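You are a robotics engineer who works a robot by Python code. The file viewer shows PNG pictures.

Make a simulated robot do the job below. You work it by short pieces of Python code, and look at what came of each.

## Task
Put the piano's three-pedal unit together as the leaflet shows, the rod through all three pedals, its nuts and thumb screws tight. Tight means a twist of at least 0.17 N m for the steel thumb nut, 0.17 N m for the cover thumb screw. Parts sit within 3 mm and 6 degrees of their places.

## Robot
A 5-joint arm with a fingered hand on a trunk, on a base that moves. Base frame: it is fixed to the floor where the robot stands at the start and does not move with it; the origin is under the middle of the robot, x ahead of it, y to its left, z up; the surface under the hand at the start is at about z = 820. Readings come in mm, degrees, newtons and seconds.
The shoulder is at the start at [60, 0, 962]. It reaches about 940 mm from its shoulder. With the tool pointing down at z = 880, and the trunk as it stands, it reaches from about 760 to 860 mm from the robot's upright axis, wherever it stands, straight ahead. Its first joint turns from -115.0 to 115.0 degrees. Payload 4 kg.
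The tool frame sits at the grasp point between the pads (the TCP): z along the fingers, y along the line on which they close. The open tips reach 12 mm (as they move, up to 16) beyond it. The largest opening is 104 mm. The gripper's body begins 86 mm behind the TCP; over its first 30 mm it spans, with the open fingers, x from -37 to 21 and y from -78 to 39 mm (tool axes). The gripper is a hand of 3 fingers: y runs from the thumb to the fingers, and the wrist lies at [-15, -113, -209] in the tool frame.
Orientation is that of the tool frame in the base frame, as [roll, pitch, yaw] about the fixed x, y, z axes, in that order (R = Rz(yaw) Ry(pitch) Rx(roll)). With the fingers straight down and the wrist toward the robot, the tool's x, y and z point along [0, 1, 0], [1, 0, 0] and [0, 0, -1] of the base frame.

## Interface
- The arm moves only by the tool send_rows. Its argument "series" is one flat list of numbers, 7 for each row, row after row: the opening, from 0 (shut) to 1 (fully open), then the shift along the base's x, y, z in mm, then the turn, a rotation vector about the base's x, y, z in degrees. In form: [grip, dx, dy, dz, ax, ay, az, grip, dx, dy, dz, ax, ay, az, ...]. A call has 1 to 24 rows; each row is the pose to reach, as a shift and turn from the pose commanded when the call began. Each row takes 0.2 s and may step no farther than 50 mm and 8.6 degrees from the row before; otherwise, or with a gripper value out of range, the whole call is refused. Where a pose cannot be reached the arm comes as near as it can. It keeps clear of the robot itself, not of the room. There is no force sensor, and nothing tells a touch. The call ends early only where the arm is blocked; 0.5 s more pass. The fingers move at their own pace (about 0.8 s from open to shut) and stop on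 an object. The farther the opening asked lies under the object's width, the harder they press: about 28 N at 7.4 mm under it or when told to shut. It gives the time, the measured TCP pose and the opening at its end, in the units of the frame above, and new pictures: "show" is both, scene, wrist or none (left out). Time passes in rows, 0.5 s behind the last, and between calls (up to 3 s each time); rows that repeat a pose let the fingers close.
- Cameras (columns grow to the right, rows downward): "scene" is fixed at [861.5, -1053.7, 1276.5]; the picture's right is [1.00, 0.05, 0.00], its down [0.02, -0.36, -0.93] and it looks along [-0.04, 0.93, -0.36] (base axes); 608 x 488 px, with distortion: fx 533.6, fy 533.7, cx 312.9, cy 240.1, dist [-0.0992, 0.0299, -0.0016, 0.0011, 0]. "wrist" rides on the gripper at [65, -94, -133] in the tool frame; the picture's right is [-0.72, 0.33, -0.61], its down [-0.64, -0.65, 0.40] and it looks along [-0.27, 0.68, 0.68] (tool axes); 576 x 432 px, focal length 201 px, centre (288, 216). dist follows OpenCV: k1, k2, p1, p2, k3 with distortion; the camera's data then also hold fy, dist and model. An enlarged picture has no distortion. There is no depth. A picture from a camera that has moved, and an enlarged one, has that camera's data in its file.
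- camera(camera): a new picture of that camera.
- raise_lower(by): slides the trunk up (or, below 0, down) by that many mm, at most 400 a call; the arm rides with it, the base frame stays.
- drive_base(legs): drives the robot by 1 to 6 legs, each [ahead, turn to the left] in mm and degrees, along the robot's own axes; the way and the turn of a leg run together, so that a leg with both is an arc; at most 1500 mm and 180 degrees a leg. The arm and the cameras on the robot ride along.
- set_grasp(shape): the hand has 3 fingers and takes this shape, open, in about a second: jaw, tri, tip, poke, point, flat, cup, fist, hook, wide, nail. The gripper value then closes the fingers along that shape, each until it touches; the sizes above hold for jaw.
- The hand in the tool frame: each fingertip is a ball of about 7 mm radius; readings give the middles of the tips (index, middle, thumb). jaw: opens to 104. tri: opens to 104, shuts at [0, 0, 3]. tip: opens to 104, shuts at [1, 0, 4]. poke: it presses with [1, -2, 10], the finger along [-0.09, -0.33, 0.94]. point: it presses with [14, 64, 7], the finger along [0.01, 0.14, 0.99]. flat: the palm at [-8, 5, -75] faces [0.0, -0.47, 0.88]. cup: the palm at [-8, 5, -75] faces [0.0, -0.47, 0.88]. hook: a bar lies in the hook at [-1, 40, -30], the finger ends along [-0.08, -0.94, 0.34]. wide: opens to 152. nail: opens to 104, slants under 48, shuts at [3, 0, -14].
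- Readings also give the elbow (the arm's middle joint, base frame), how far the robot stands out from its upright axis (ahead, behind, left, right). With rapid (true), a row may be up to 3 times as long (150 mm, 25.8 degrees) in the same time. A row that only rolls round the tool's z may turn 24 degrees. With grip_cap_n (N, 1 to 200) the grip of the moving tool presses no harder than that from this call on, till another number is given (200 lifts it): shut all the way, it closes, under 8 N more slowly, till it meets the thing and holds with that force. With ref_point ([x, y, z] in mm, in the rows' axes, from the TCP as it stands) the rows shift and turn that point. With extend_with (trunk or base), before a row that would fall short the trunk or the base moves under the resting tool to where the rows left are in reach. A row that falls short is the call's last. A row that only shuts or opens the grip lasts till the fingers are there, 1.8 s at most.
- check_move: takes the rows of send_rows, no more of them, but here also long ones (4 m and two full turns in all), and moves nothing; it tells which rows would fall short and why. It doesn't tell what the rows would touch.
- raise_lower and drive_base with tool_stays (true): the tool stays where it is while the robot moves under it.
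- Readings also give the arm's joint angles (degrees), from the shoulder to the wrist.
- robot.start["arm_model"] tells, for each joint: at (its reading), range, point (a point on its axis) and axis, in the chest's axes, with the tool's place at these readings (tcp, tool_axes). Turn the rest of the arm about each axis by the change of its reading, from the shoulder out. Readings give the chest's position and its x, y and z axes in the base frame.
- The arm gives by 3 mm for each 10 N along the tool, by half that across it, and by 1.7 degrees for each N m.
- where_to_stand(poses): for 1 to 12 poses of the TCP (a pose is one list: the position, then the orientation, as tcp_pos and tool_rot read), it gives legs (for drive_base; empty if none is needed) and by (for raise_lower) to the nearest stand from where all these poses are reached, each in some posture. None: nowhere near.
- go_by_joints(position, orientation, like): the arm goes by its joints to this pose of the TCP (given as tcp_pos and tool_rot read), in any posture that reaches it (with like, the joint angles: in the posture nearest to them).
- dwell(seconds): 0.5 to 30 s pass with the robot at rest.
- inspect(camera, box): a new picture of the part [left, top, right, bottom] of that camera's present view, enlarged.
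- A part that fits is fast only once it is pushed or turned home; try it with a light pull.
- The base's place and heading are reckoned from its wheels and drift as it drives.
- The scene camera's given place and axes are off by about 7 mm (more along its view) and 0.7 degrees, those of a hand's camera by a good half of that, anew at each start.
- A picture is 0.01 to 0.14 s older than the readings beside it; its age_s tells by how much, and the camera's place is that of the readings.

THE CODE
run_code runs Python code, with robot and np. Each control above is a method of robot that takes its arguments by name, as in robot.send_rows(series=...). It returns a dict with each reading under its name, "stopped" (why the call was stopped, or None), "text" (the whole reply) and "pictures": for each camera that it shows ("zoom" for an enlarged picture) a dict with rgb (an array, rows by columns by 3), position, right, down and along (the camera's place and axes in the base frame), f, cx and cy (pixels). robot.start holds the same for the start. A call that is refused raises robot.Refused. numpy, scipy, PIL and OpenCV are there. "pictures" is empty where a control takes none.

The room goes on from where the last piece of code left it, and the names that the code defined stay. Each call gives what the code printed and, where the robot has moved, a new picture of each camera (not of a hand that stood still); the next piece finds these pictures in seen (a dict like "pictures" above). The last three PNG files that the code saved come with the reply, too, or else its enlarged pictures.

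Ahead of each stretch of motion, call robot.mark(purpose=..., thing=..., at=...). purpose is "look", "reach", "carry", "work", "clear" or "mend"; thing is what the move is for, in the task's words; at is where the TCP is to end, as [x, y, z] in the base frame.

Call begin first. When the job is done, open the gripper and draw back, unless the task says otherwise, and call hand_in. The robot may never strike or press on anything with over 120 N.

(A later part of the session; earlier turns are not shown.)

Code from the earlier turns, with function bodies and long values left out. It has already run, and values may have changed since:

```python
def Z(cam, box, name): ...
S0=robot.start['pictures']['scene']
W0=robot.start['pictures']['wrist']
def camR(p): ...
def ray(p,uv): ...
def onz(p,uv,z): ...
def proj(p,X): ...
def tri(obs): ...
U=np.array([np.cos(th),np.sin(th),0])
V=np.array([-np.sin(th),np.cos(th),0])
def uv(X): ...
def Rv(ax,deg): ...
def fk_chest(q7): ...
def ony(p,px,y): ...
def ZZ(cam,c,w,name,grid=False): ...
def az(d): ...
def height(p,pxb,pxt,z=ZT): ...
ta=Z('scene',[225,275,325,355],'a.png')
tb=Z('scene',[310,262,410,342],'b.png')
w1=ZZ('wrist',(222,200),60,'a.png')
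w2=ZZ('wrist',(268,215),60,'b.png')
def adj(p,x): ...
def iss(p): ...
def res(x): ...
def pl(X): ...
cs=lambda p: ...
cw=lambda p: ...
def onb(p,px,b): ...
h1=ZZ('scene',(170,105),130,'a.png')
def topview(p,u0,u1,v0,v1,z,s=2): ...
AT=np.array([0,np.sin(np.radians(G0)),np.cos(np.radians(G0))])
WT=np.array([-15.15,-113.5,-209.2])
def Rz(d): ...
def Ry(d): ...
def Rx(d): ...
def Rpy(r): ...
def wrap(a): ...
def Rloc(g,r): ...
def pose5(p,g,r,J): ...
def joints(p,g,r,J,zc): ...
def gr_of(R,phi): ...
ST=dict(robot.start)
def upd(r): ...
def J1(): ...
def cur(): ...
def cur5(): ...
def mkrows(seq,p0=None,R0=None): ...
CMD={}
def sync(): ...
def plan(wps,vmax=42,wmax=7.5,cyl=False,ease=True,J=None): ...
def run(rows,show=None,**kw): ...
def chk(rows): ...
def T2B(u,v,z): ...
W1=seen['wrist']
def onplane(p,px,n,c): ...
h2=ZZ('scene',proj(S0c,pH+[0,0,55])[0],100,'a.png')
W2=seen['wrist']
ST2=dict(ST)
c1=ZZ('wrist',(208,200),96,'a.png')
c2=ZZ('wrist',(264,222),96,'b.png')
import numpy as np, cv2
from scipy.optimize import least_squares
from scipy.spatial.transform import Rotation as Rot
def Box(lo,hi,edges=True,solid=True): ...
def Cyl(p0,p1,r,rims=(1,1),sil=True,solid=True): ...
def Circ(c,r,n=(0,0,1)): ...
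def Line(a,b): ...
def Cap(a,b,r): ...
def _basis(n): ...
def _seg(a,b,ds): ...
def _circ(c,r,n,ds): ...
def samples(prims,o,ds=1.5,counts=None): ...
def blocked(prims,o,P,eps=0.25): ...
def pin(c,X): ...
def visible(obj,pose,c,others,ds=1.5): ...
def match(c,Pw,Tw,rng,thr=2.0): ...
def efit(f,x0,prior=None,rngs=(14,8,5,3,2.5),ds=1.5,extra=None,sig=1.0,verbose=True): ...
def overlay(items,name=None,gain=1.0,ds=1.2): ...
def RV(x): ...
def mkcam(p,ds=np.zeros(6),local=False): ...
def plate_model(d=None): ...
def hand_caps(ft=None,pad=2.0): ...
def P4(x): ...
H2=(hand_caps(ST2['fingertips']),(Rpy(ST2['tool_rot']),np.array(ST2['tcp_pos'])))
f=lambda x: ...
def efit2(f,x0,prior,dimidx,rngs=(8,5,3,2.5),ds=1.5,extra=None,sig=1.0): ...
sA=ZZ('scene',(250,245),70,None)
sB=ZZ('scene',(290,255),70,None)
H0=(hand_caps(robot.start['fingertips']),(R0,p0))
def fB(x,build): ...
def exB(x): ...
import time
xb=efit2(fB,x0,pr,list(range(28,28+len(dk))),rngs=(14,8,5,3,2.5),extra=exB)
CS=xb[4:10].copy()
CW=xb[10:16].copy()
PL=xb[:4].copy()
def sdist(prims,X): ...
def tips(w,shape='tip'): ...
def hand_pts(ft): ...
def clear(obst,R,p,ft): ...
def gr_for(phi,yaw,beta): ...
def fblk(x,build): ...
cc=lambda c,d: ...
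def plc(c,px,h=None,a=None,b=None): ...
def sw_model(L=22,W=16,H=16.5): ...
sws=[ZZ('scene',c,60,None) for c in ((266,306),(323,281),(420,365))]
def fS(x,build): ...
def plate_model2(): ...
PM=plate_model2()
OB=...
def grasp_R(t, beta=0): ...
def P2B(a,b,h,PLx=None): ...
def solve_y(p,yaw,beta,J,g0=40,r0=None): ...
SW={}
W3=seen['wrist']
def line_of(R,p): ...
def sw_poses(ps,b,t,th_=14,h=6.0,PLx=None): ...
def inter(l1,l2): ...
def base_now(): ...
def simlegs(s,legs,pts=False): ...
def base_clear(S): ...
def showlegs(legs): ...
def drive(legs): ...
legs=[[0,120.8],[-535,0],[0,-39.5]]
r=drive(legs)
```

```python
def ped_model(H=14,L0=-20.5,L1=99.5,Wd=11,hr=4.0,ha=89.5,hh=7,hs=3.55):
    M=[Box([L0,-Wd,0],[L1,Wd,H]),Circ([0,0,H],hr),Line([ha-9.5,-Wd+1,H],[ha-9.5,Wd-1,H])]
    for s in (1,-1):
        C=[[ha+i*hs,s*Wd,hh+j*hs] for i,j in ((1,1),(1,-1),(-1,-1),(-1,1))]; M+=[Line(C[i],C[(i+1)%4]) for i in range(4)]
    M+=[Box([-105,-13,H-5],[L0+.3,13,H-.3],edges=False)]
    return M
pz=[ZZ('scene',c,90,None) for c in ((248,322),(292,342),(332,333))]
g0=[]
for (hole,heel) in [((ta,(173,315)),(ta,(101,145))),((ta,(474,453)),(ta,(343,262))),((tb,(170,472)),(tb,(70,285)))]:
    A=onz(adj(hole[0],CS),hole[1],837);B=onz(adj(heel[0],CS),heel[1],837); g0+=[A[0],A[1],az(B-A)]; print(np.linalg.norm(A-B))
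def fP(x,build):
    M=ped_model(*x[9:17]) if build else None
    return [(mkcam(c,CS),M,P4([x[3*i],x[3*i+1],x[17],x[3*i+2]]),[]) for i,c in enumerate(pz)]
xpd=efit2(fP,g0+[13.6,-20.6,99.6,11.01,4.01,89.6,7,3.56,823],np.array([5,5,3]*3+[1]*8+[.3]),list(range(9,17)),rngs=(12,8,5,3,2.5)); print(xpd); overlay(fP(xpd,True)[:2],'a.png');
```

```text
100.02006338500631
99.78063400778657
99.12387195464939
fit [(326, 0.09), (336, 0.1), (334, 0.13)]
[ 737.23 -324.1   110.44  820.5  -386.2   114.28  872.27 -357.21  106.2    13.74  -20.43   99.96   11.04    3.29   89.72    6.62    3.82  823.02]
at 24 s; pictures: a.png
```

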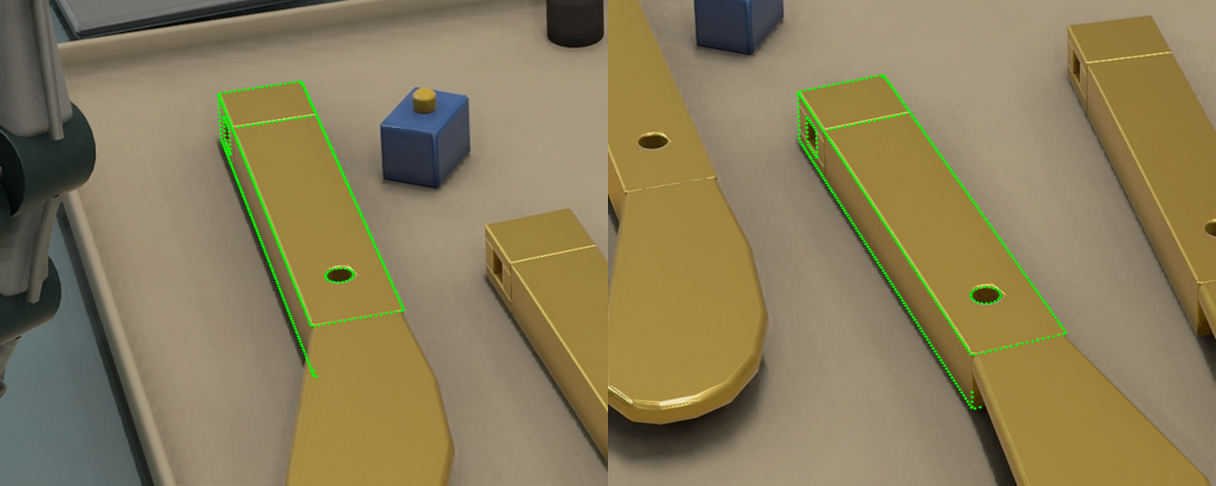

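```python
PEDM=ped_model(13.9,-20.4,99.9,11.03,3.35,89.7,6.9,3.7)
PED={i+1:np.array([xpd[3*i],xpd[3*i+1],823.,xpd[3*i+2]]) for i in range(3)}
SWM=sw_model(21.8,15.7,16.1)
OD=np.zeros(4) # odometry frame from world: shift and turn about the bench's middle
PIV=np.array([750.,-150,0])
def odo(pose,od=None):
    od=OD if od is None else od; R=Rz(od[3]); return (R@pose[0],R@(pose[1]-PIV)+PIV+od[:3])
def odo4(x,od=None):
    od=OD if od is None else od; return np.r_[odo(P4(x),od)[1],x[3]+od[3]]
def inv_odo(pose,od=None):
    od=OD if od is None else od; R=Rz(-od[3]); return (R@pose[0],R@(pose[1]-PIV-od[:3])+PIV)
def wcam(p): return mkcam(p,CW,True)
def scam(p): return mkcam(p,CS)
def handocc(pad=2.0): return (hand_caps(None,pad),(cur()[1],cur()[0]))
def wz(X,w=96,name=None):
    """enlarged wrist picture about the odometry-frame point X"""
    W=robot.camera(camera='wrist')['pictures']['wrist']; px=pin(wcam(W),np.array([X],float))[0]
    px=[np.clip(px[0],w/2,576-w/2),np.clip(px[1],w*.375,432-w*.375)]; return ZZ('wrist',px,w,name)
def sz(X,w=70,name=None):
    px=proj(adj(S0,CS),np.array(X,float))[0]; px=[np.clip(px[0],w/2,608-w/2),np.clip(px[1],w*.4,488-w*.4)]; return ZZ('scene',px,w,name)
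za=wz(SW[3][:3],110); zb=wz((PED[2][:3]+PED[3][:3])/2,150)
f=lambda x:[(wcam(za),SWM,odo(P4(SW[3]),x),[])]+[(wcam(zb),PEDM,odo(P4(PED[i]),x),[]) for i in (2,3)]
overlay(f(OD),'a.png');
```

```text
at 24 s; pictures: a.png
```

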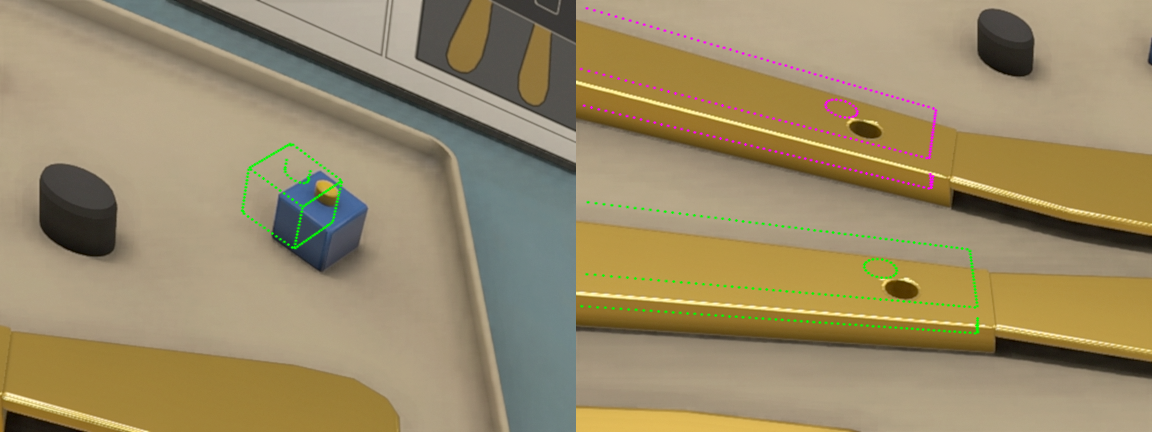

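```python
open('vis.py','a').write('''
def gscore_img(c,s):
    k='G%g'%s
    if k not in c['cache']:
        im=np.sqrt(c['rgb'].astype(np.float32)+4)*12; im=cv2.GaussianBlur(im,(0,0),1.0)
        gx=cv2.Sobel(im,cv2.CV_32F,1,0)/8; gy=cv2.Sobel(im,cv2.CV_32F,0,1)/8
        A=(gx*gx).sum(2);B=(gx*gy).sum(2);C=(gy*gy).sum(2); m=np.sqrt(A+C)+1e-6; w=np.minimum(m,5)/(m*m)
        c['cache'][k]=np.dstack([cv2.GaussianBlur(x,(0,0),s) for x in ((A-C)*w,2*B*w)])
    return c['cache'][k]
def coarse(f,x0,grid,s=2.5,ds=2.5):
    import itertools
    x0=np.array(x0,float); M=[]
    for c,obj,pose,oth in f(x0):
        P,T,ok=visible(obj,pose,c,oth,ds); R,t=pose; Pw=P[ok]@R.T+t
        tt=pin(c,Pw+.2*T[ok]@R.T)-pin(c,Pw); a=np.arctan2(tt[:,0],-tt[:,1]); M.append((P[ok],np.c_[np.cos(2*a),np.sin(2*a)],gscore_img(c,s)))
    best=(-1e9,None); keys=list(grid)
    for d in itertools.product(*[grid[k] for k in keys]):
        x=x0.copy(); x[keys]+=d; sc=0
        for (c,obj,(R,t),oth),(P,n,G) in zip(f(x),M):
            if not len(P): continue
            px=np.round(pin(c,P@R.T+t)).astype(int); ok=(px[:,0]>=0)&(px[:,0]<G.shape[1])&(px[:,1]>=0)&(px[:,1]<G.shape[0])
            sc+=(G[px[ok,1],px[ok,0]]*n[ok]).sum()
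        if sc>best[0]: best=(sc,x)
    return best[1]
''')
exec(open('vis.py').read())
def G_(r,s): return np.arange(-r,r+.01,s)
x=coarse(f,OD,{0:G_(24,1.5),1:G_(24,1.5),3:G_(2,1)}); print(x)
x=efit(f,x,prior=np.array([10,10,1.5,2])); print(x); overlay(f(x),'a.png');
```

```text
[ 0.  -4.5  0.  -1. ]
fit [(113, 0.75), (197, 0.19), (191, 0.46)] sd [0.24 0.13 0.26 0.04]
[-2.02 -5.85  0.65 -0.76]
at 24 s; pictures: a.png
```

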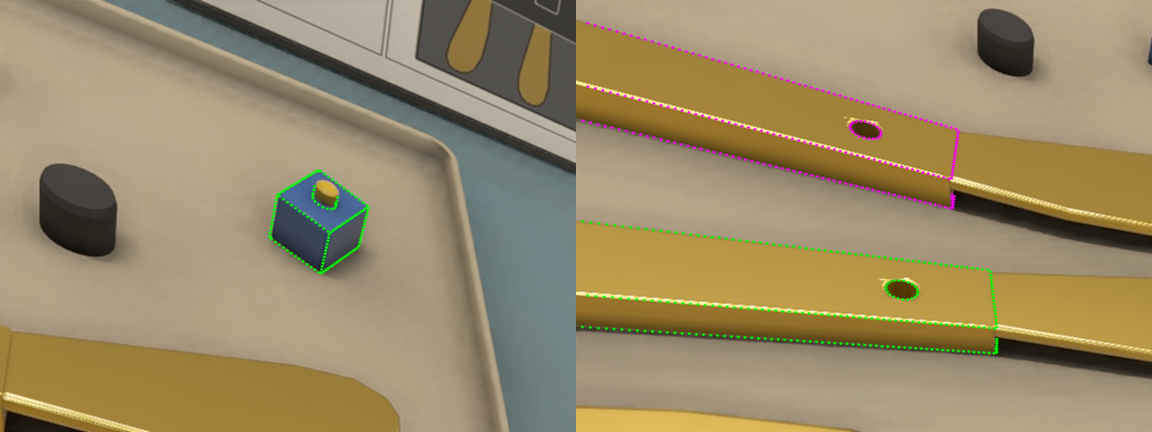

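```python
OD=x.copy()
def mid_tips(): ft=np.array(ST['fingertips']); return (ft[0]+ft[2])/2
MID=np.array([0.05,-0.4,3.3])
def grasp_at(c,yaw,beta=-1.6,mid=None,J=None,g0=40,r0=None):
    mid=MID if mid is None else mid; J=J1() if J is None else J; p=np.array(c,float)
    for k in range(3):
        g,r,cst=solve_y(p,yaw,beta,J,g0,r0); R,phi=pose5(p,g,r,J); p=np.array(c)-R@mid
    return p,g,r,R
s=odo4(SW[3]); p,g,r_,R=grasp_at(s[:3]+[0,0,13.3],s[3]); print(p,g,r_,np.degrees(np.arccos(-R[2,2])),joints(p,g,r_,J1(),962))
rows=plan([(p+[-25,0,75],g,r_,34/104),(p+[0,0,25],g,r_,34/104)]); print(len(rows),chk(rows))
r=run(rows)
za=wz(s[:3]+[0,0,18],96); zs=sz(SW[3][:3]+[0,0,25],70)
f=lambda x:[(wcam(za),SWM,P4(x),[handocc()])]
x=coarse(f,s,{0:G_(6,1),1:G_(6,1)}); x=efit(f,x,prior=np.array([5,5,1,3])); print(x,x-s)
def balls(): return [Cyl(t-[0,0,.01],t+[0,0,.01],.5,sil=False,solid=False) for t in np.array(ST['fingertips'])[[0,2]]]
def ball_circ(o): return [Circ(t,7.6,o-t) for t in np.array(ST['fingertips'])[[0,2]]]
def tipitems(c,world=False):
    pose=(cur()[1],cur()[0]); pose=inv_odo(pose) if world else pose
    return (c,ball_circ(pose[0].T@(c['o']-pose[1])),pose,[])
overlay(f(x)+[tipitems(wcam(za)),(scam(zs),SWM,P4(SW[3]),[]),tipitems(scam(zs),True)],'a.png');
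```

```text
[ 984.84 -421.03  840.22] 39.37006743989996 13.223372043229935 8.497312144190724 (np.float64(-3.5212186174416913), np.float64(41.17740273579778), np.float64(79.89901132396193), np.float64(19.553518500340317), np.float64(580.0082400088588))
11 ['every row is in reach']
t 26.9 tcp [ 985.6 -422.2  863.1] err [ 0.76 -1.17 -2.12] rot err [ 0.23  0.27 -0.14] w 31.7 q [85.5, 39.6, 0.0, 78.5, 0.0, 22.7, 13.3] chest [276.4, -460.3, 962.2]
fit [(72, 0.69)] sd [0.36 0.29 0.69 0.43]
[ 984.52 -424.55  823.24  -16.01] [-0.15 -4.11 -0.41 -1.96]
at 27 s; pictures: scene, wrist, a.png
```

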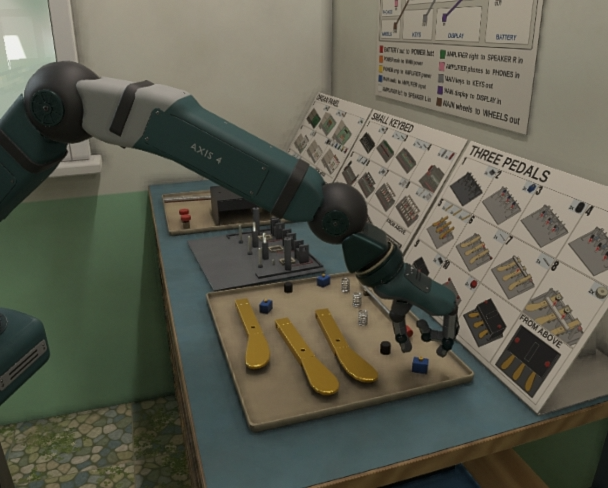

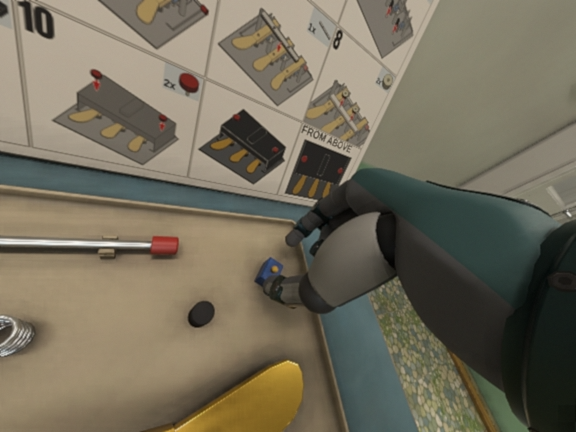

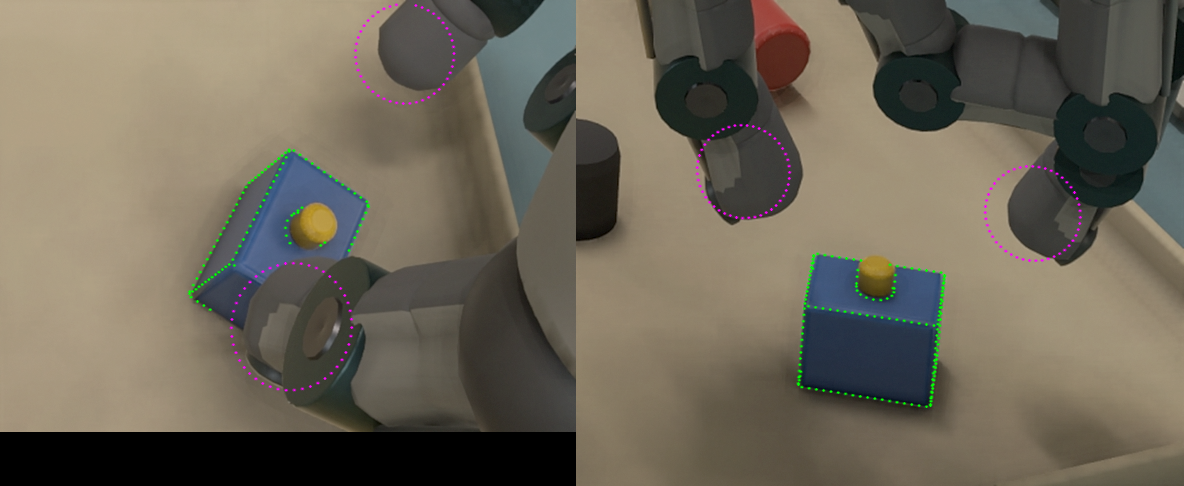

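```python
ST4=dict(ST); W4=seen['wrist']; za4=za; zs4=zs
p,R=cur(); ft=np.array(ST['fingertips']); print(ft)
zi=wz(p+R@ft[0],40,None); zt=wz(p+R@ft[2],48,None)
overlay([tipitems(wcam(zi)),tipitems(wcam(zt))],'a.png',gain=1.3);
pw,Rw_=inv_odo((R,p))[::-1]
si=sz(pw+Rw_@ft[0],30); st=sz(pw+Rw_@ft[2],30)
overlay([tipitems(scam(si),True),tipitems(scam(st),True)],'b.png',gain=1.3);
print(R.T@(W4['position']-p),(R.T@camR(W4)).T.round(4).tolist())
```

```text
[[ -0.3  22.8   3.8]
 [ -8.2  -3.4 -46.6]
 [ -0.4 -24.4   2.8]]
[  64.61  -94.89 -133.18] [[-0.7188, 0.3243, -0.6149], [-0.6407, -0.6523, 0.405], [-0.2698, 0.6851, 0.6766]]
at 27 s; pictures: a.png, b.png
```

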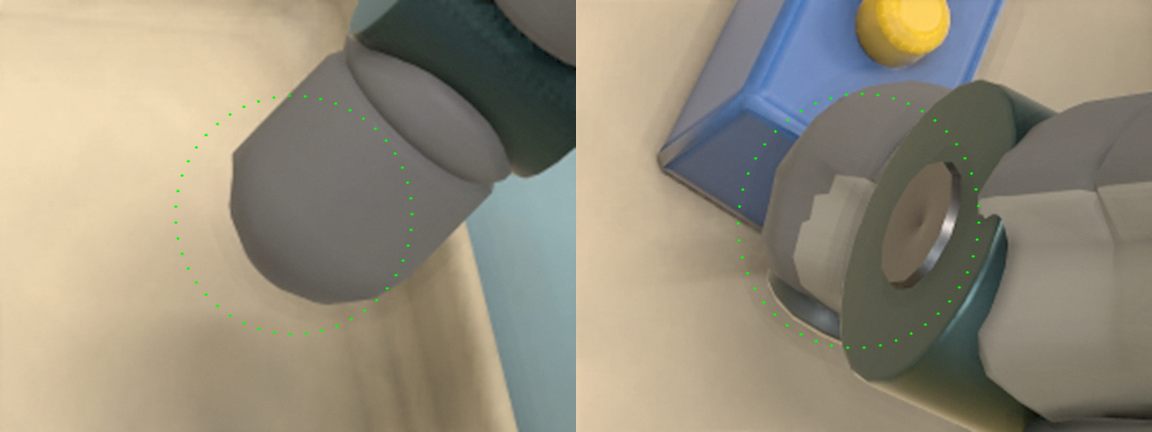

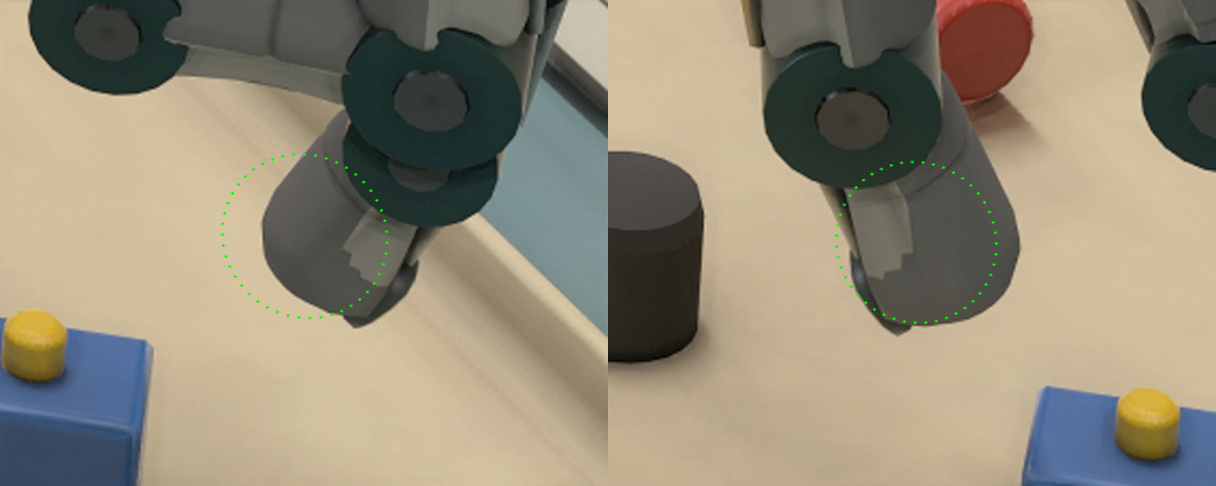

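```python
REL=[]
def logrel(W,st):
    R=Rpy(st['tool_rot']); REL.append((R.T@camR(W),R.T@(np.array(W['position'])-st['tcp_pos'])))
logrel(W0,robot.start); logrel(W2,ST2); logrel(W4,ST4)
logrel(W1,dict(tcp_pos=[236.2,363.5,999.4],tool_rot=[179.9,0.1,152.0])); logrel(zb,dict(tcp_pos=[691.2,-571.8,977.7],tool_rot=[179.7,0.0,64.9]))
def mount0(): return Rot.from_matrix([r for r,t in REL]).mean().as_matrix(),np.mean([t for r,t in REL],0)
M0=mount0(); print(M0[1],[ (t-M0[1]).round(2) for r,t in REL],[np.degrees(Rot.from_matrix(r@M0[0].T).as_rotvec()).round(2) for r,t in REL])
def tool_of(W):
    R=camR(W)@M0[0].T; return R,np.array(W['position'])-R@M0[1]
# more of the present wrist view: rod knob, bumper, pedal 3 hole
zc=wz(P4(odo4(PED[3]))[1]+[10,0,14],150)
ST3=dict(tcp_pos=[691.2,-571.8,977.7],tool_rot=[179.7,0.0,64.9])
za3=None
ft4=np.array(ST4['fingertips'])
def camtool(x,p):
    R=M0[0]; return dict(o=M0[1]+R@x[:3],R=R@RV(x[3:6]),f=p['f'],cx=p['cx'],cy=p['cy'])
def noisy(x,n): # view noise as a small move of the tool, in camera axes
    return x+n
def fB(x,build):
    po=P4(x[:4]); cs_,cw_=x[4:10],x[10:16]; od=np.r_[x[40:42],0,x[42]]; zt_=x[43]
    s3=P4([x[44],x[45],zt_,x[46]]); p2=P4([x[47],x[48],zt_,x[49]]); p3=P4([x[50],x[51],zt_,x[52]])
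    it=[(mkcam(c,cs_),PM,po,[]) for c in (sA,sB)]+[(mkcam(c,cw_+x[16:22],True),PM,po,[H0]) for c in (w1,w2)]+[(mkcam(c,cw_+x[22:28],True),PM,po,[H2]) for c in (c1,c2)]
    it+=[(mkcam(sws[2],cs_),SWM,s3,[]),(mkcam(pz[1],cs_),PEDM,p2,[]),(mkcam(pz[2],cs_),PEDM,p3,[])]
    it+=[(mkcam(zb,cw_+x[28:34],True),PEDM,odo(p,od),[]) for p in (p2,p3)]
    it+=[(mkcam(za4,cw_+x[34:40],True),SWM,odo(s3,od),[H4]),(mkcam(zc,cw_+x[34:40],True),PEDM,odo(p3,od),[H4])]
    return it
H4=handocc()
def toolv(W,n):
    c=mkcam(W,n,True); R=c['R']@M0[0].T; return R,c['o']-R@M0[1]
def exB(x):
    r=[]; od=np.r_[x[40:42],0,x[42]]
    for c,px,W,n,f_,o in [(h2,(357,409),W2,x[22:28],ST2['fingertips'][0],0),(h2,(241,406),W2,x[22:28],ST2['fingertips'][2],0),(h1,(236,437),W0,x[16:22],robot.start['fingertips'][2],0),(si,(336,238),W4,x[34:40],ft4[0],1),(st,(333,245),W4,x[34:40],ft4[2],1)]:
        T=toolv(W,n); T=inv_odo(T,od) if o else T; cam=mkcam(c,x[4:10]); X=T[0]@f_+T[1]
        r.append((pin(cam,X[None])[0]-px)*((X-cam['o'])@cam['R'][:,2])/c['f']/(0.25 if o else 0.6))
    for c,px,f_ in [(zi,(335,197),ft4[0]),(zt,(311,212),ft4[2])]:
        r.append((pin(camtool(x[10:16],c),f_[None])[0]-px)*170/c['f']/0.3)
    return np.concatenate(r+[x[4:7]/7,x[7:10]/.7,x[10:13]/4,x[13:16]/.4])
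x0=np.r_[PL,CS,CW,xb[16:28],np.zeros(6),np.zeros(6),OD[[0,1,3]],823,SW[3][[0,1,3]],PED[2][[0,1,3]],PED[3][[0,1,3]]]
# start the last view from its own fit
fx=lambda n:[(mkcam(za4,CW+n,True),SWM,odo(P4(SW[3])),[H4])]
n=efit(fx,coarse(fx,np.zeros(6),{0:G_(6,1),1:G_(6,1)}),prior=np.array([5,5,1,.01,.01,.01])); print(n); x0[34:40]=n
pr=np.r_[[20,20,20,5],[50]*3,[5]*3,[50]*3,[5]*3,[50]*24,[20,20,3],2,[10,10,5]*3]
def exB2(x): return np.r_[exB(x),x[16:40]/np.array(([.5]*3+[.1]*3)*4)]
t=time.time(); xb2=efit(lambda x:fB(x,0),x0,pr,rngs=(10,6,4,2.5),extra=exB2); print(time.time()-t)
print('plate',xb2[:4],'scene',xb2[4:10],'wrist',xb2[10:16]); print(xb2[16:40].reshape(4,6)); print('od',xb2[40:43],'tray',xb2[43:]); print(exB(xb2)[:14])
overlay(fB(xb2,0)[-2:],'a.png');
```

```text
[  64.61  -94.9  -132.76] [array([ 0.4 , -1.18,  0.49]), array([ 0.49, -0.07, -0.44]), array([ 0.  ,  0.01, -0.41]), array([-0.37,  1.05, -1.01]), array([-0.52,  0.19,  1.37])] [array([-0.07, -0.16,  0.01]), array([ 0.08, -0.09,  0.05]), array([-0.14, -0.03,  0.02]), array([0.02, 0.05, 0.04]), array([ 0.11,  0.24, -0.12])]
fit [(79, 0.65)] sd [0.1  0.2  0.73 0.01 0.01 0.01]
[-3.46 -1.88 -0.83 -0.   -0.   -0.  ]
fit [(930, 0.3), (1118, 0.21), (695, 0.23), (946, 0.22), (898, 0.22), (948, 0.21), (110, 0.72), (333, 0.19), (331, 0.22), (195, 0.25), (189, 0.48), (69, 0.84), (19, 0.33)] sd 
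13.444576501846313
plate [683.89  -8.64 828.04  25.28] scene [-0.76 -0.28  2.04 -0.69  0.12 -0.36] wrist [-2.33 -2.51  3.95  0.03  0.05  0.2 ]
[[ 0.67 -0.56  0.16  0.09  0.06  0.01]
 [-0.43  0.41 -0.39  0.01  0.07 -0.03]
 [ 0.41  0.37 -0.05 -0.13  0.05  0.06]
 [-0.62 -0.12  0.5   0.02 -0.15 -0.01]]
od [ 0.25 -3.09 -1.16] tray [ 824.48  987.7  -413.21  -13.82  818.61 -387.74  114.16  870.22 -358.88  106.07]
[ 2.81  0.   -0.1  -1.49  0.    1.66 -1.92 -0.65  0.16  0.29 -1.47  1.32  1.75 -1.45]
at 27 s; pictures: a.png
```

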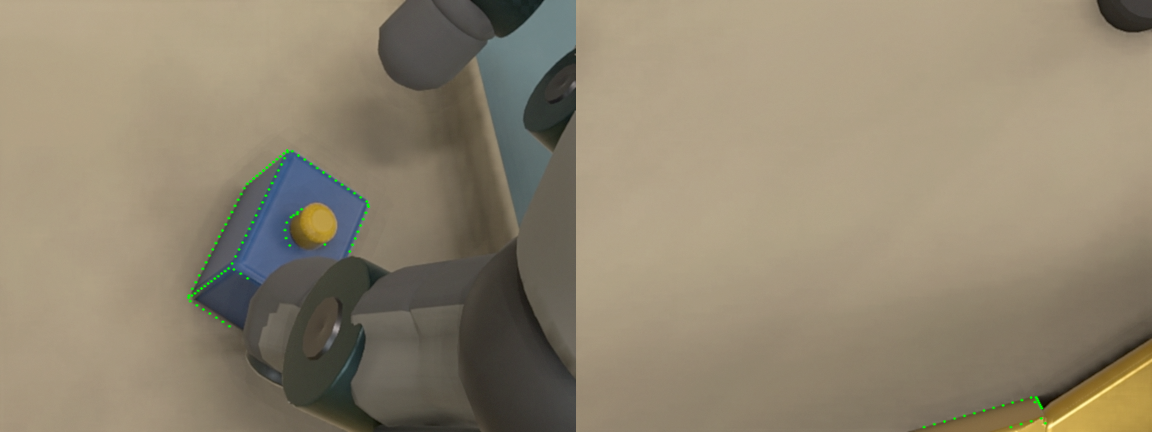

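```python
PL=xb2[:4].copy(); CS=xb2[4:10].copy(); CW=xb2[10:16].copy(); OD=np.r_[xb2[40:42],0,xb2[42]]; ZT=xb2[43]
src=open('vis.py').read().replace("""                    for t in (0,1):
                        a=q['lo'].copy()""","""                    for t in (0,1):
                        if q['edges']=='sil' and (((o[i]-c[s][i])*(2*s-1)>0)==((o[j]-c[t][j])*(2*t-1)>0)): continue
                        a=q['lo'].copy()""")
open('vis.py','w').write(src); exec(src)
def sw_model(L=21.6,W=15.6,H=15.8,z0=0.2,br=3.0,bh=3.2): return [Box([-L/2,-W/2,z0],[L/2,W/2,H],edges='sil'),Cyl([0,0,H+.2],[0,0,H+bh],br,rims=(1,0))]
g0=[]
for i in (1,2,3):
    X=onz(adj(S0,CS),proj(adj(S0,xb[4:10]),SW[i][:3])[0],ZT); g0+=[X[0],X[1],SW[i][3]-.15]
def fS(x,build): 
    M=sw_model(*x[9:14]) if build else None
    return [(mkcam(c,CS),M,P4([x[3*i],x[3*i+1],ZT,x[3*i+2]]),[]) for i,c in enumerate(sws)]+[(mkcam(za4,CW+xb2[34:40]+np.r_[x[14:17],0,0,0],True),M,odo(P4([x[6],x[7],ZT,x[8]])),[H4])]
xs=efit2(fS,g0+[21.61,15.61,15.8,0.2,3.01,0,0,0],np.array([10,10,10]*3+[1,1,1,.5,.3,.7,.7,.5]),[9,10,11,12,13],rngs=(8,5,3,2.5),ds=1.0); print(xs); overlay(fS(xs,True)[2:],'b.png');
```

```text
fit [(120, 0.23), (117, 0.32), (116, 0.36), (78, 0.39)]
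[ 746.51 -247.18   72.67  843.75 -142.98   50.31  987.55 -413.2   -14.01   21.36   15.24   16.24    0.07    2.8    -0.08    0.36   -0.02]
at 27 s; pictures: b.png
```

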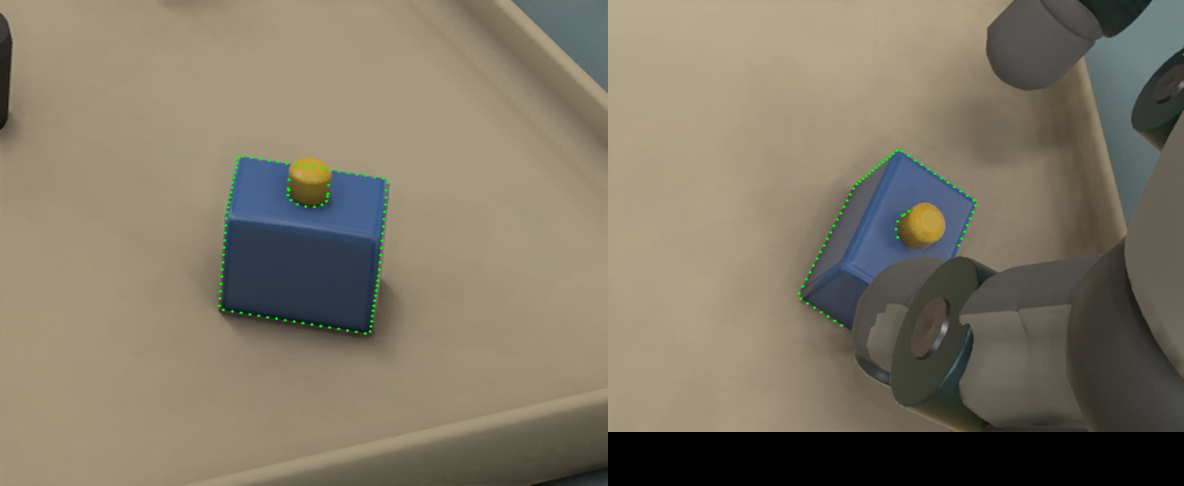

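```python
SWM=sw_model(21.4,15.3,16.25,0.1,2.85)
for i in range(3): SW[i+1]=np.array([xs[3*i],xs[3*i+1],ZT,xs[3*i+2]])
Test=toolv(W4,xb2[34:40]+np.r_[xs[14:17],0,0,0]); OFF=CMD['p']-Test[1]; print('off',OFF,'rot',np.degrees(Rot.from_matrix(Test[0]@CMD['R'].T).as_rotvec()))
s=odo4(SW[3]); p,g,r_,R=grasp_at(s[:3]+[0,0,13.6],s[3]); print(p,g,r_,p-Test[1])
def hold(n=1,grip=None): return [(CMD['grip'] if grip is None else grip,CMD['p'].copy(),CMD['R'],CMD['g'],CMD['r'])]*n
def withgrip(rows,grip,n=1): l=rows[-1]; return rows+[(grip,)+tuple(l[1:])]*n
rows=plan([(p+OFF+[0,0,10],g,r_,32/104),(p+OFF,g,r_,32/104)],vmax=12)
r=run(withgrip(rows,0.0),grip_cap_n=8); print(ST['fingertips'])
def toolnow():
    W=robot.camera(camera='wrist')['pictures']['wrist']; logrel(W,ST); return tool_of(W)
Tg=toolnow()
za=wz(Tg[1],96); zs=sz(SW[3][:3]+[0,0,15],60)
def P6(x,base): return (base[0]@RV(x[3:6]),base[1]+base[0]@x[:3])
def comp(A,B): return (A[0]@B[0],A[0]@B[1]+A[1])
def inv(A): return (A[0].T,-A[0].T@A[1])
def hocc(T,pad=1.0): return (hand_caps(None,pad),T)
overlay([(wcam(za),SWM,P4(s),[hocc(Tg)]),(scam(zs),SWM,P4(SW[3]),[])],'a.png');
```

```text
off [-1.05  0.7   2.46] rot [ 0.27  0.19 -0.08]
[ 982.58 -421.68  841.34] 39.52761006568453 14.49499690649894 [ -3.32   0.04 -21.42]
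t 29.1 tcp [ 983.2 -421.2  842.4] err [ 1.67 -0.22 -1.39] rot err [-0.06  0.04 -0.04] w 17.4 q [85.5, 40.3, 0.0, 81.1, 0.0, 19.1, 14.4] chest [276.5, -460.3, 962.2]
[[1.3, 13.6, 3.6], [-9.1, -3.7, -51.7], [-0.4, -18.0, 3.3]]
at 29 s; pictures: scene, wrist, a.png
```

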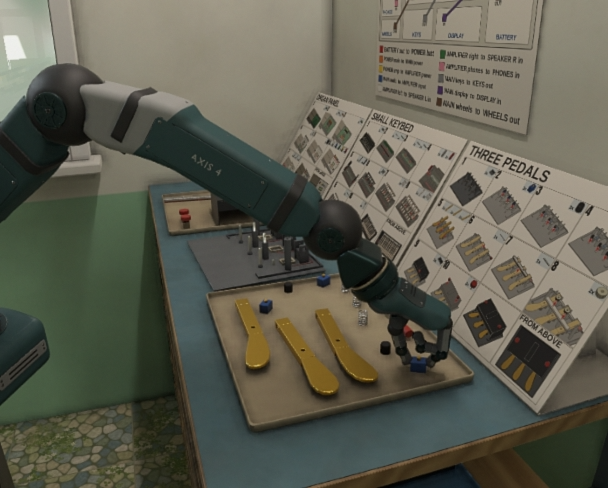

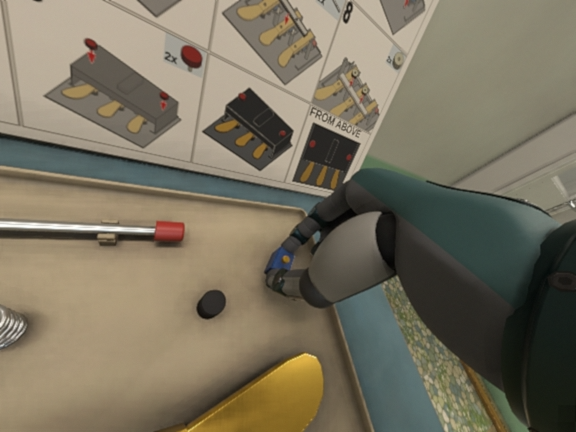

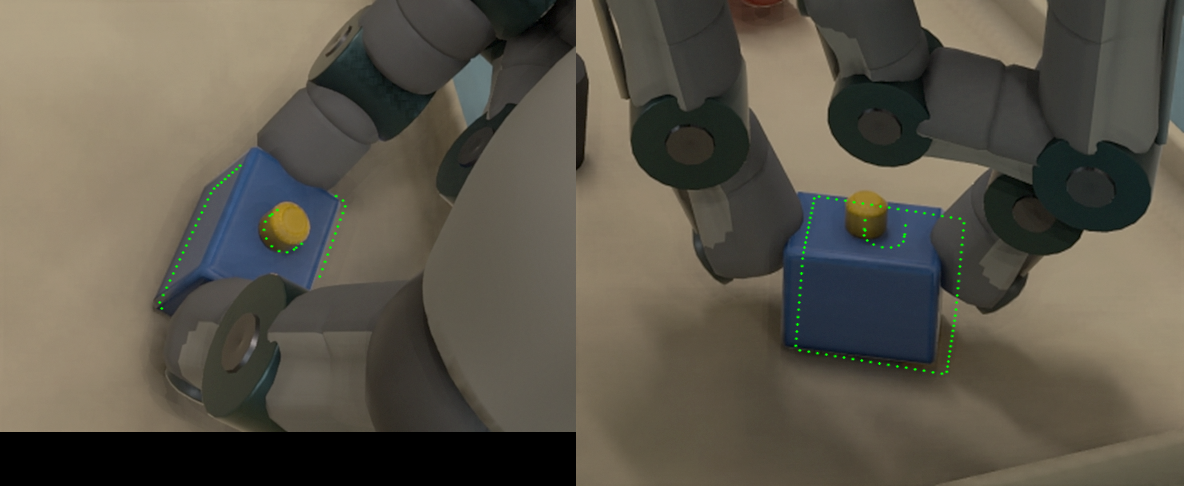

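```python
B0=P4(SW[3])
def f(x):
    Pw=P6(x[:6],B0); return [(wcam(za),SWM,odo(Pw,OD+np.r_[x[6:9],0]),[hocc(Tg,0)]),(scam(zs),SWM,Pw,[(hand_caps(None,-1),inv_odo(Tg))])]
x=coarse(f,np.zeros(9),{0:G_(5,.7),1:G_(3,.7),2:G_(2,1),5:G_(8,4)},s=2); print(x)
x=efit(f,x,prior=np.array([3,3,3,5,5,5,.6,.6,.6]),rngs=(8,5,3,2.5),ds=1.0); print(x); overlay(f(x),'a.png')
Pin=comp(inv(Tg),odo(P6(x[:6],B0),OD+np.r_[x[6:9],0])); I_=inv(Pin)
print('tips in switch frame',[I_[0]@np.array(t)+I_[1] for t in ST['fingertips']])
```

```text
[-2.2  1.2  0.   0.   0.   4.   0.   0.   0. ]
fit [(75, 0.4), (97, 0.34)] sd [0.07 0.5  0.34 0.43 0.31 0.34 0.26 0.54 0.48]
[-2.26  0.89  0.28  0.51 -1.6   1.88  1.14  0.17  0.7 ]
tips in switch frame [array([16.55,  0.59, 13.76]), array([ -1.39, -17.42,  66.85]), array([-15.09,  -0.12,  13.77])]
at 29 s; pictures: a.png
```

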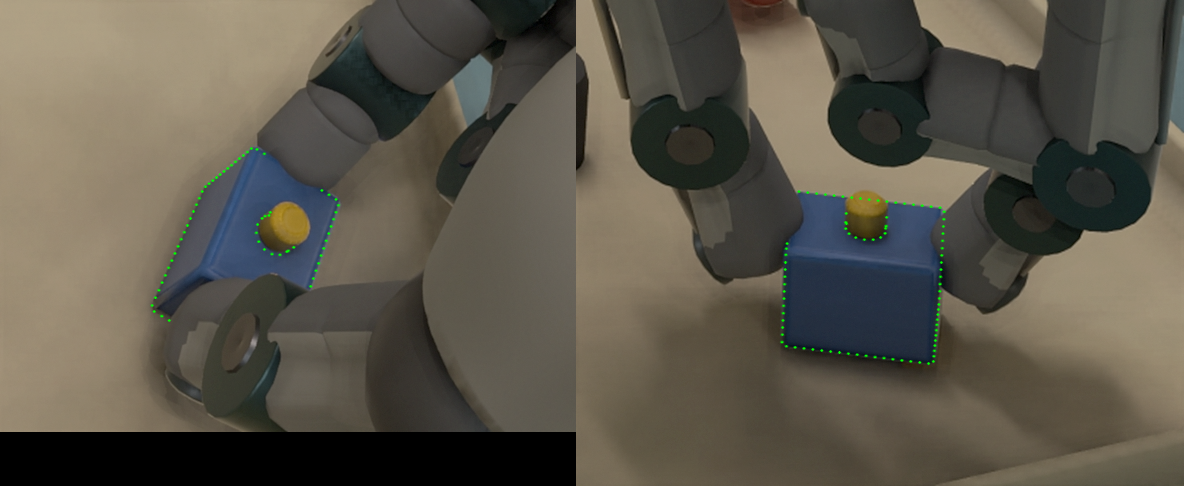

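```python
def place_pose(Pin,Pt,pt=(0,0,0),w=(1,1,1),J=None,x0=None):
    """TCP pose that brings the held part (pose Pin in the tool) to Pt; the part's point pt exactly"""
    J=J1() if J is None else J; pt=np.array(pt,float); X=Pt[0]@pt+Pt[1]; q=Pin[0]@pt+Pin[1]
    Rd=Pt[0]@Pin[0].T
    def pr(x):
        p=X-Rd@q
        for k in range(3): R,phi=pose5(p,x[0],x[1],J); p=X-R@q
        return p,R
    def e(x): return np.degrees(Rot.from_matrix(Pt[0].T@pr(x)[1]@Pin[0]).as_rotvec())
    s=least_squares(lambda x:e(x)*np.array(w),[CMD['g'],CMD['r']] if x0 is None else x0); p,R=pr(s.x)
    return p,s.x[0],s.x[1],R,e(s.x)
def PLo(): return odo(P4(PL))
def inplate(a,b,h,R=np.eye(3)): return comp(PLo(),(R,np.array([a,b,h],float)))
def sw_target(b,h,th_=14,a0=46.5):
    Ro=Ry(-th_); return inplate(*(np.array([a0,b,h])+Ro@np.array([11,0,0])),Ro)
def boxpts(lo,hi,s=4):
    g=[np.linspace(l,h,max(2,int((h-l)/s)+1)) for l,h in zip(lo,hi)]; P=np.array(np.meshgrid(*g)).reshape(3,-1).T
    return P[((P==np.array(lo))|(P==np.array(hi))).any(1)]
EXTRA=[]
def path_clear(rows,ft=None,held=None,off=None,sub=3,obst=None):
    ft=np.array(ST['fingertips']) if ft is None else ft; off=OFF if off is None else off; Ip=inv(PLo()); out=[]; prev=(CMD['p'],CMD['R']); ob=(OB+EXTRA) if obst is None else obst
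    for row in rows:
        m=(99,-1); mh=99
        for s in np.linspace(0,1,sub+1)[1:]:
            R=Rot.from_rotvec(Rot.from_matrix(row[2]@prev[1].T).as_rotvec()*s).as_matrix()@prev[1]; T=comp(Ip,(R,prev[0]+s*(row[1]-prev[0])-off))
            m=min(m,clear(ob,T[0],T[1],ft))
            if held is not None: H=comp(T,held[0]); mh=min(mh,sdist(ob,held[1]@H[0].T+H[1]).min())
        prev=(row[1],row[2]); out.append('%.0f/c%d'%m+('/%.0f'%mh if held is not None else ''))
    return ' '.join(out)
SWP=boxpts([-11,-8,0],[11,8,17])
p,g,r_,R,e=place_pose(Pin,sw_target(-72,6),pt=(-5,0,0)); print(p,g,r_,e,joints(p,g,r_,J1(),962))
p0_=CMD['p']
rows=plan([(p0_+[0,0,45],CMD['g'],CMD['r'],0),(p0_*.5+p*.5+[0,0,95],(g+CMD['g'])/2,r_,0),(p+OFF+[0,0,80],g,r_,0),(p+OFF+[0,0,22],g,r_,0)]); print(len(rows),chk(rows)); print(path_clear(rows,held=(Pin,SWP)))
```

```text
[767.91 -54.26 853.98] 51.73816503355961 12.600910345303621 [1.31 0.17 0.91] (np.float64(33.50102781586636), np.float64(22.218972594204544), np.float64(115.64002399100201), np.float64(-9.597161618766151), np.float64(432.9924381722892))
15 ['every row is in reach']
99/c-1/99 99/c-1/99 99/c-1/99 99/c-1/99 99/c-1/99 99/c-1/99 99/c-1/99 99/c-1/99 99/c-1/99 70/c6/66 40/c6/34 29/c6/25 24/c6/17 17/c4/16 3/c4/12
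at 29 s; pictures: scene, wrist
```

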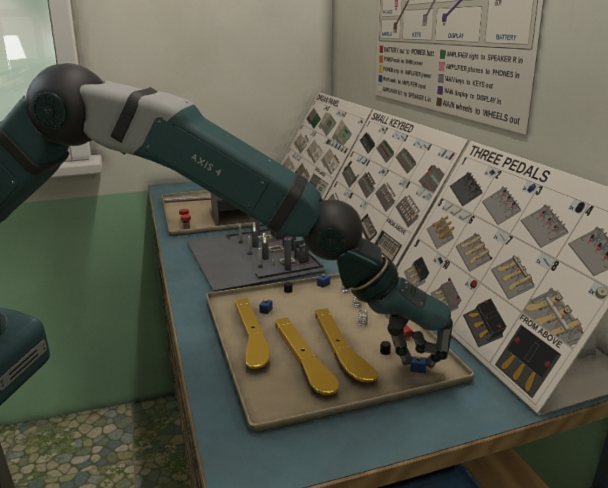

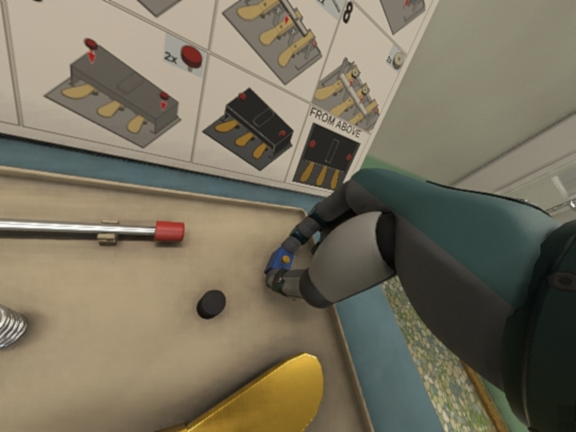

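```python
rows=plan([(p0_+[0,0,45],CMD['g'],CMD['r'],0),(p0_*.5+p*.5+[0,0,95],(g+CMD['g'])/2,r_,0),(p+OFF+[0,0,80],g,r_,0),(p+OFF+[0,0,34],g,r_,0)])
robot.mark(purpose='carry',thing='switch',at=p.tolist())
r=run(rows); print(ST['fingertips'])
def look_plate(center,held=None,Pin=None,name='a.png',w=110,sw=70,search=5,prior_in=(1,1,1,2,2,2),use_scene=True,extra_occ=()):
    """fits the plate relative to the hand (updates OD) and the held part in the hand"""
    global OD
    T=toolnow(); X=inplate(*center)[1]
    zs_=[wz(X,w),wz(T[1],96)]+[wz(inplate(40,0,20)[1],220)]
    oc=[hocc(T,1.0)]+([(held,comp(T,Pin))] if held is not None else [])
    ex=lambda od:[(m,odo(P,od)) for m,P in extra_occ]
    f=lambda x:[(wcam(z),PM,odo(P4(PL),x),oc+ex(x)) for z in (zs_[0],zs_[2])]
    x=coarse(f,OD,{0:G_(search,1),1:G_(search,1),2:G_(2,1)},s=2) if search else OD
    x=efit(f,x,prior=np.array([10,10,3,2]),rngs=(8,5,3,2.5)); print('OD',x,'change',x-OD); OD=x; items=f(x)[:1]
    if held is not None:
        zs=sz(inv_odo(comp(T,Pin))[1]+[0,0,0],sw)
        def f2(y):
            Ph=comp(T,P6(y[:6],Pin)); it=[(wcam(zs_[1]),held,Ph,[hocc(T,0)])]
            if use_scene: it+=[(scam(zs),held,inv_odo(Ph,OD+np.r_[y[6:9],0]),[(hand_caps(None,-1),inv_odo(T)),(PM,P4(PL))]+list(extra_occ))]
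            return it
        y=efit(f2,np.zeros(9),prior=np.r_[prior_in,.5,.5,.5],rngs=(10,6,4,2.5),ds=1.0); print('in hand',y); items+=f2(y); Pin=P6(y[:6],Pin)
    overlay(items,name); return T,Pin
T,Pin1=look_plate((57,-72,10),SWM,Pin)
```

```text
t 32.4 tcp [766.4 -54.1 887.9] err [-0.46 -0.55 -2.53] rot err [-0.08  0.02  0.08] w 17.0 q [48.3, 18.3, 0.0, 114.6, 0.0, -4.4, 12.6] chest [276.3, -460.3, 962.3]
[[0.2, 14.6, 4.2], [-9.2, -2.3, -58.8], [-0.4, -18.0, 3.3]]
fit [(353, 0.39), (1169, 0.31)] sd [0.09 0.03 0.07 0.03]
OD [-1.51 -4.41  0.3  -0.83] change [-1.76 -1.32  0.3   0.32]
fit [(80, 0.51), (80, 0.29)] sd [0.25 0.12 0.34 0.42 0.53 0.41 0.33 0.47 0.31]
in hand [ 0.49  0.03 -0.05  0.39  1.31 -1.84 -0.17 -0.1  -0.24]
at 32 s; pictures: scene, wrist, a.png
```

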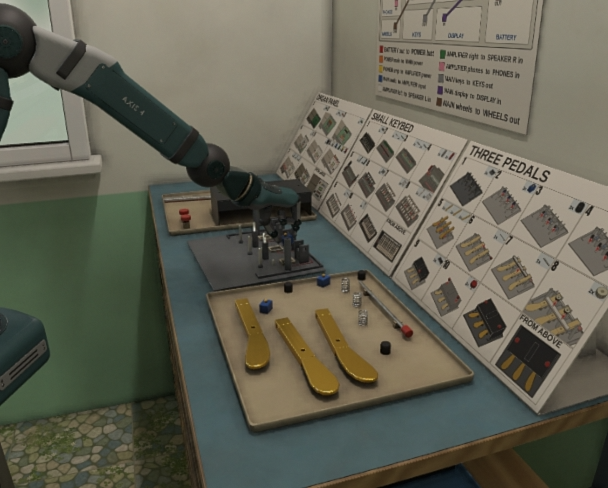

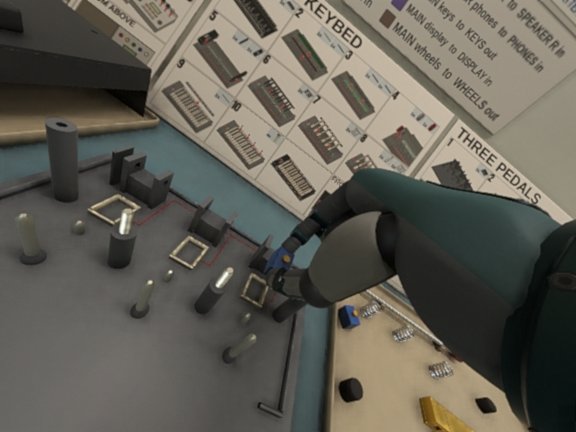

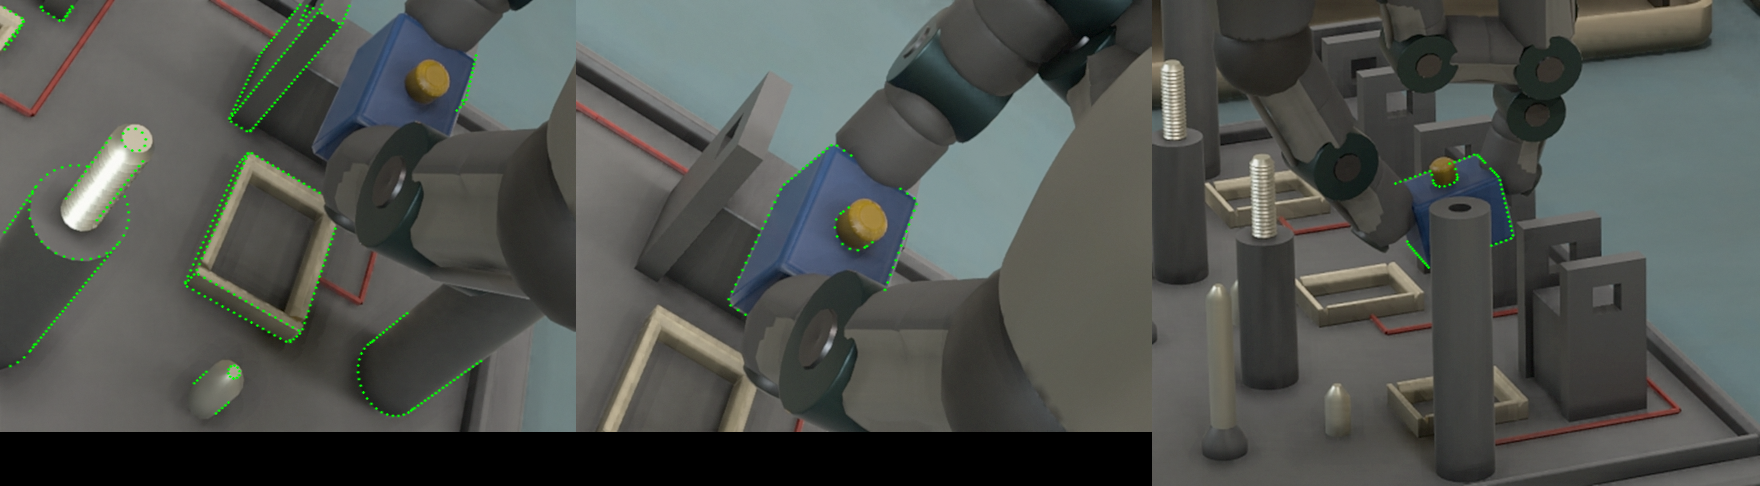

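```python
Pin=Pin1; OFF=CMD['p']-T[1]; print('off',OFF,'Pin',Pin[1])
for h in (5,6,7):
  for a0 in (45.6,46.5):
    p,g,r_,R,e=place_pose(Pin,sw_target(-72,h,14,a0),pt=(-5,0,0)); Tp=comp(inv(PLo()),(R,p))
    ftc=np.array(ST['fingertips']); fto=ftc.copy(); fto[0,1]=20; fto[2,1]=-21.3
    P_,r2,k_=hand_pts(fto); d=sdist(OB,P_@Tp[0].T+Tp[1])-r2
    print(h,a0,e,'closed',clear(OB,*Tp,ftc),'open',[round(d[k_==j].min(),1) for j in range(9)])
```

```text
off [0.1  0.03 2.28] Pin [-1.84 -2.44 17.08]
5 45.6 [0.62 0.08 0.45] closed (np.float64(0.6457925571457732), np.int64(4)) open [np.float64(-0.0), np.float64(2.8), np.float64(23.3), np.float64(8.5), np.float64(0.6), np.float64(1.3), np.float64(-0.6), np.float64(1.9), np.float64(8.1)]
5 46.5 [0.62 0.08 0.44] closed (np.float64(0.6879294352559402), np.int64(4)) open [np.float64(-0.8), np.float64(2.8), np.float64(23.3), np.float64(8.3), np.float64(0.7), np.float64(1.0), np.float64(0.1), np.float64(2.7), np.float64(8.2)]
6 45.6 [0.62 0.08 0.45] closed (np.float64(0.6457925571457732), np.int64(4)) open [np.float64(0.4), np.float64(3.1), np.float64(24.2), np.float64(9.5), np.float64(0.6), np.float64(1.3), np.float64(0.0), np.float64(2.3), np.float64(9.1)]
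6 46.5 [0.62 0.08 0.44] closed (np.float64(0.6879294352559402), np.int64(4)) open [np.float64(-0.3), np.float64(3.1), np.float64(24.2), np.float64(9.3), np.float64(0.7), np.float64(1.1), np.float64(0.7), np.float64(3.1), np.float64(9.2)]
7 45.6 [0.62 0.08 0.45] closed (np.float64(0.6457925571457732), np.int64(4)) open [np.float64(1.0), np.float64(3.5), np.float64(25.2), np.float64(10.5), np.float64(0.6), np.float64(1.4), np.float64(0.8), np.float64(2.8), np.float64(10.1)]
7 46.5 [0.62 0.08 0.44] closed (np.float64(0.6879294352559402), np.int64(4)) open [np.float64(0.3), np.float64(3.5), np.float64(25.2), np.float64(10.3), np.float64(0.7), np.float64(1.2), np.float64(1.4), np.float64(3.5), np.float64(10.2)]
at 32 s; pictures: none, as the robot has not moved
```

```python
p,g,r_,R,e=place_pose(Pin,sw_target(-72,6.3,14,45.8),pt=(-5,0,0))
rows=plan([(p+OFF+[0,0,22],g,r_,0),(p+OFF,g,r_,0)],vmax=9)
r=run(rows); print(ST['fingertips'])
T,Pin1=look_plate((57,-72,10),SWM,Pin,search=2)
def rep(T,Pin,pts):
    H=comp(inv(PLo()),comp(T,Pin)); print('part in plate',[H[0]@np.array(q,float)+H[1] for q in pts],'rpy',Rot.from_matrix(H[0]).as_euler('xyz',degrees=True))
rep(T,Pin1,[(-11,0,0),(11,0,0)])
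```

```text
t 33.8 tcp [764.6 -55.5 855.8] err [ 0.5   0.34 -0.97] rot err [ 0.11  0.12 -0.12] w 17.0 q [48.2, 21.3, 0.0, 117.4, 0.0, -11.6, 10.7] chest [276.5, -460.2, 962.2]
[[0.2, 14.6, 4.2], [-9.2, -2.3, -58.8], [-0.4, -18.0, 3.3]]
fit [(252, 0.33), (1050, 0.3)] sd [0.1  0.03 0.07 0.03]
OD [-1.63 -5.28 -0.16 -0.61] change [-0.12 -0.86 -0.46  0.22]
fit [(80, 0.33), (53, 0.4)] sd [0.27 0.11 0.34 0.44 0.62 0.43 0.34 0.46 0.31]
in hand [ 0.21  0.05 -0.24  0.5  -0.21  0.75 -0.19 -0.03 -0.02]
part in plate [array([ 46.02, -72.09,   7.76]), array([ 67.34, -71.66,  13.15])] rpy [  0.88 -14.19   1.14]
at 34 s; pictures: scene, wrist, a.png
```

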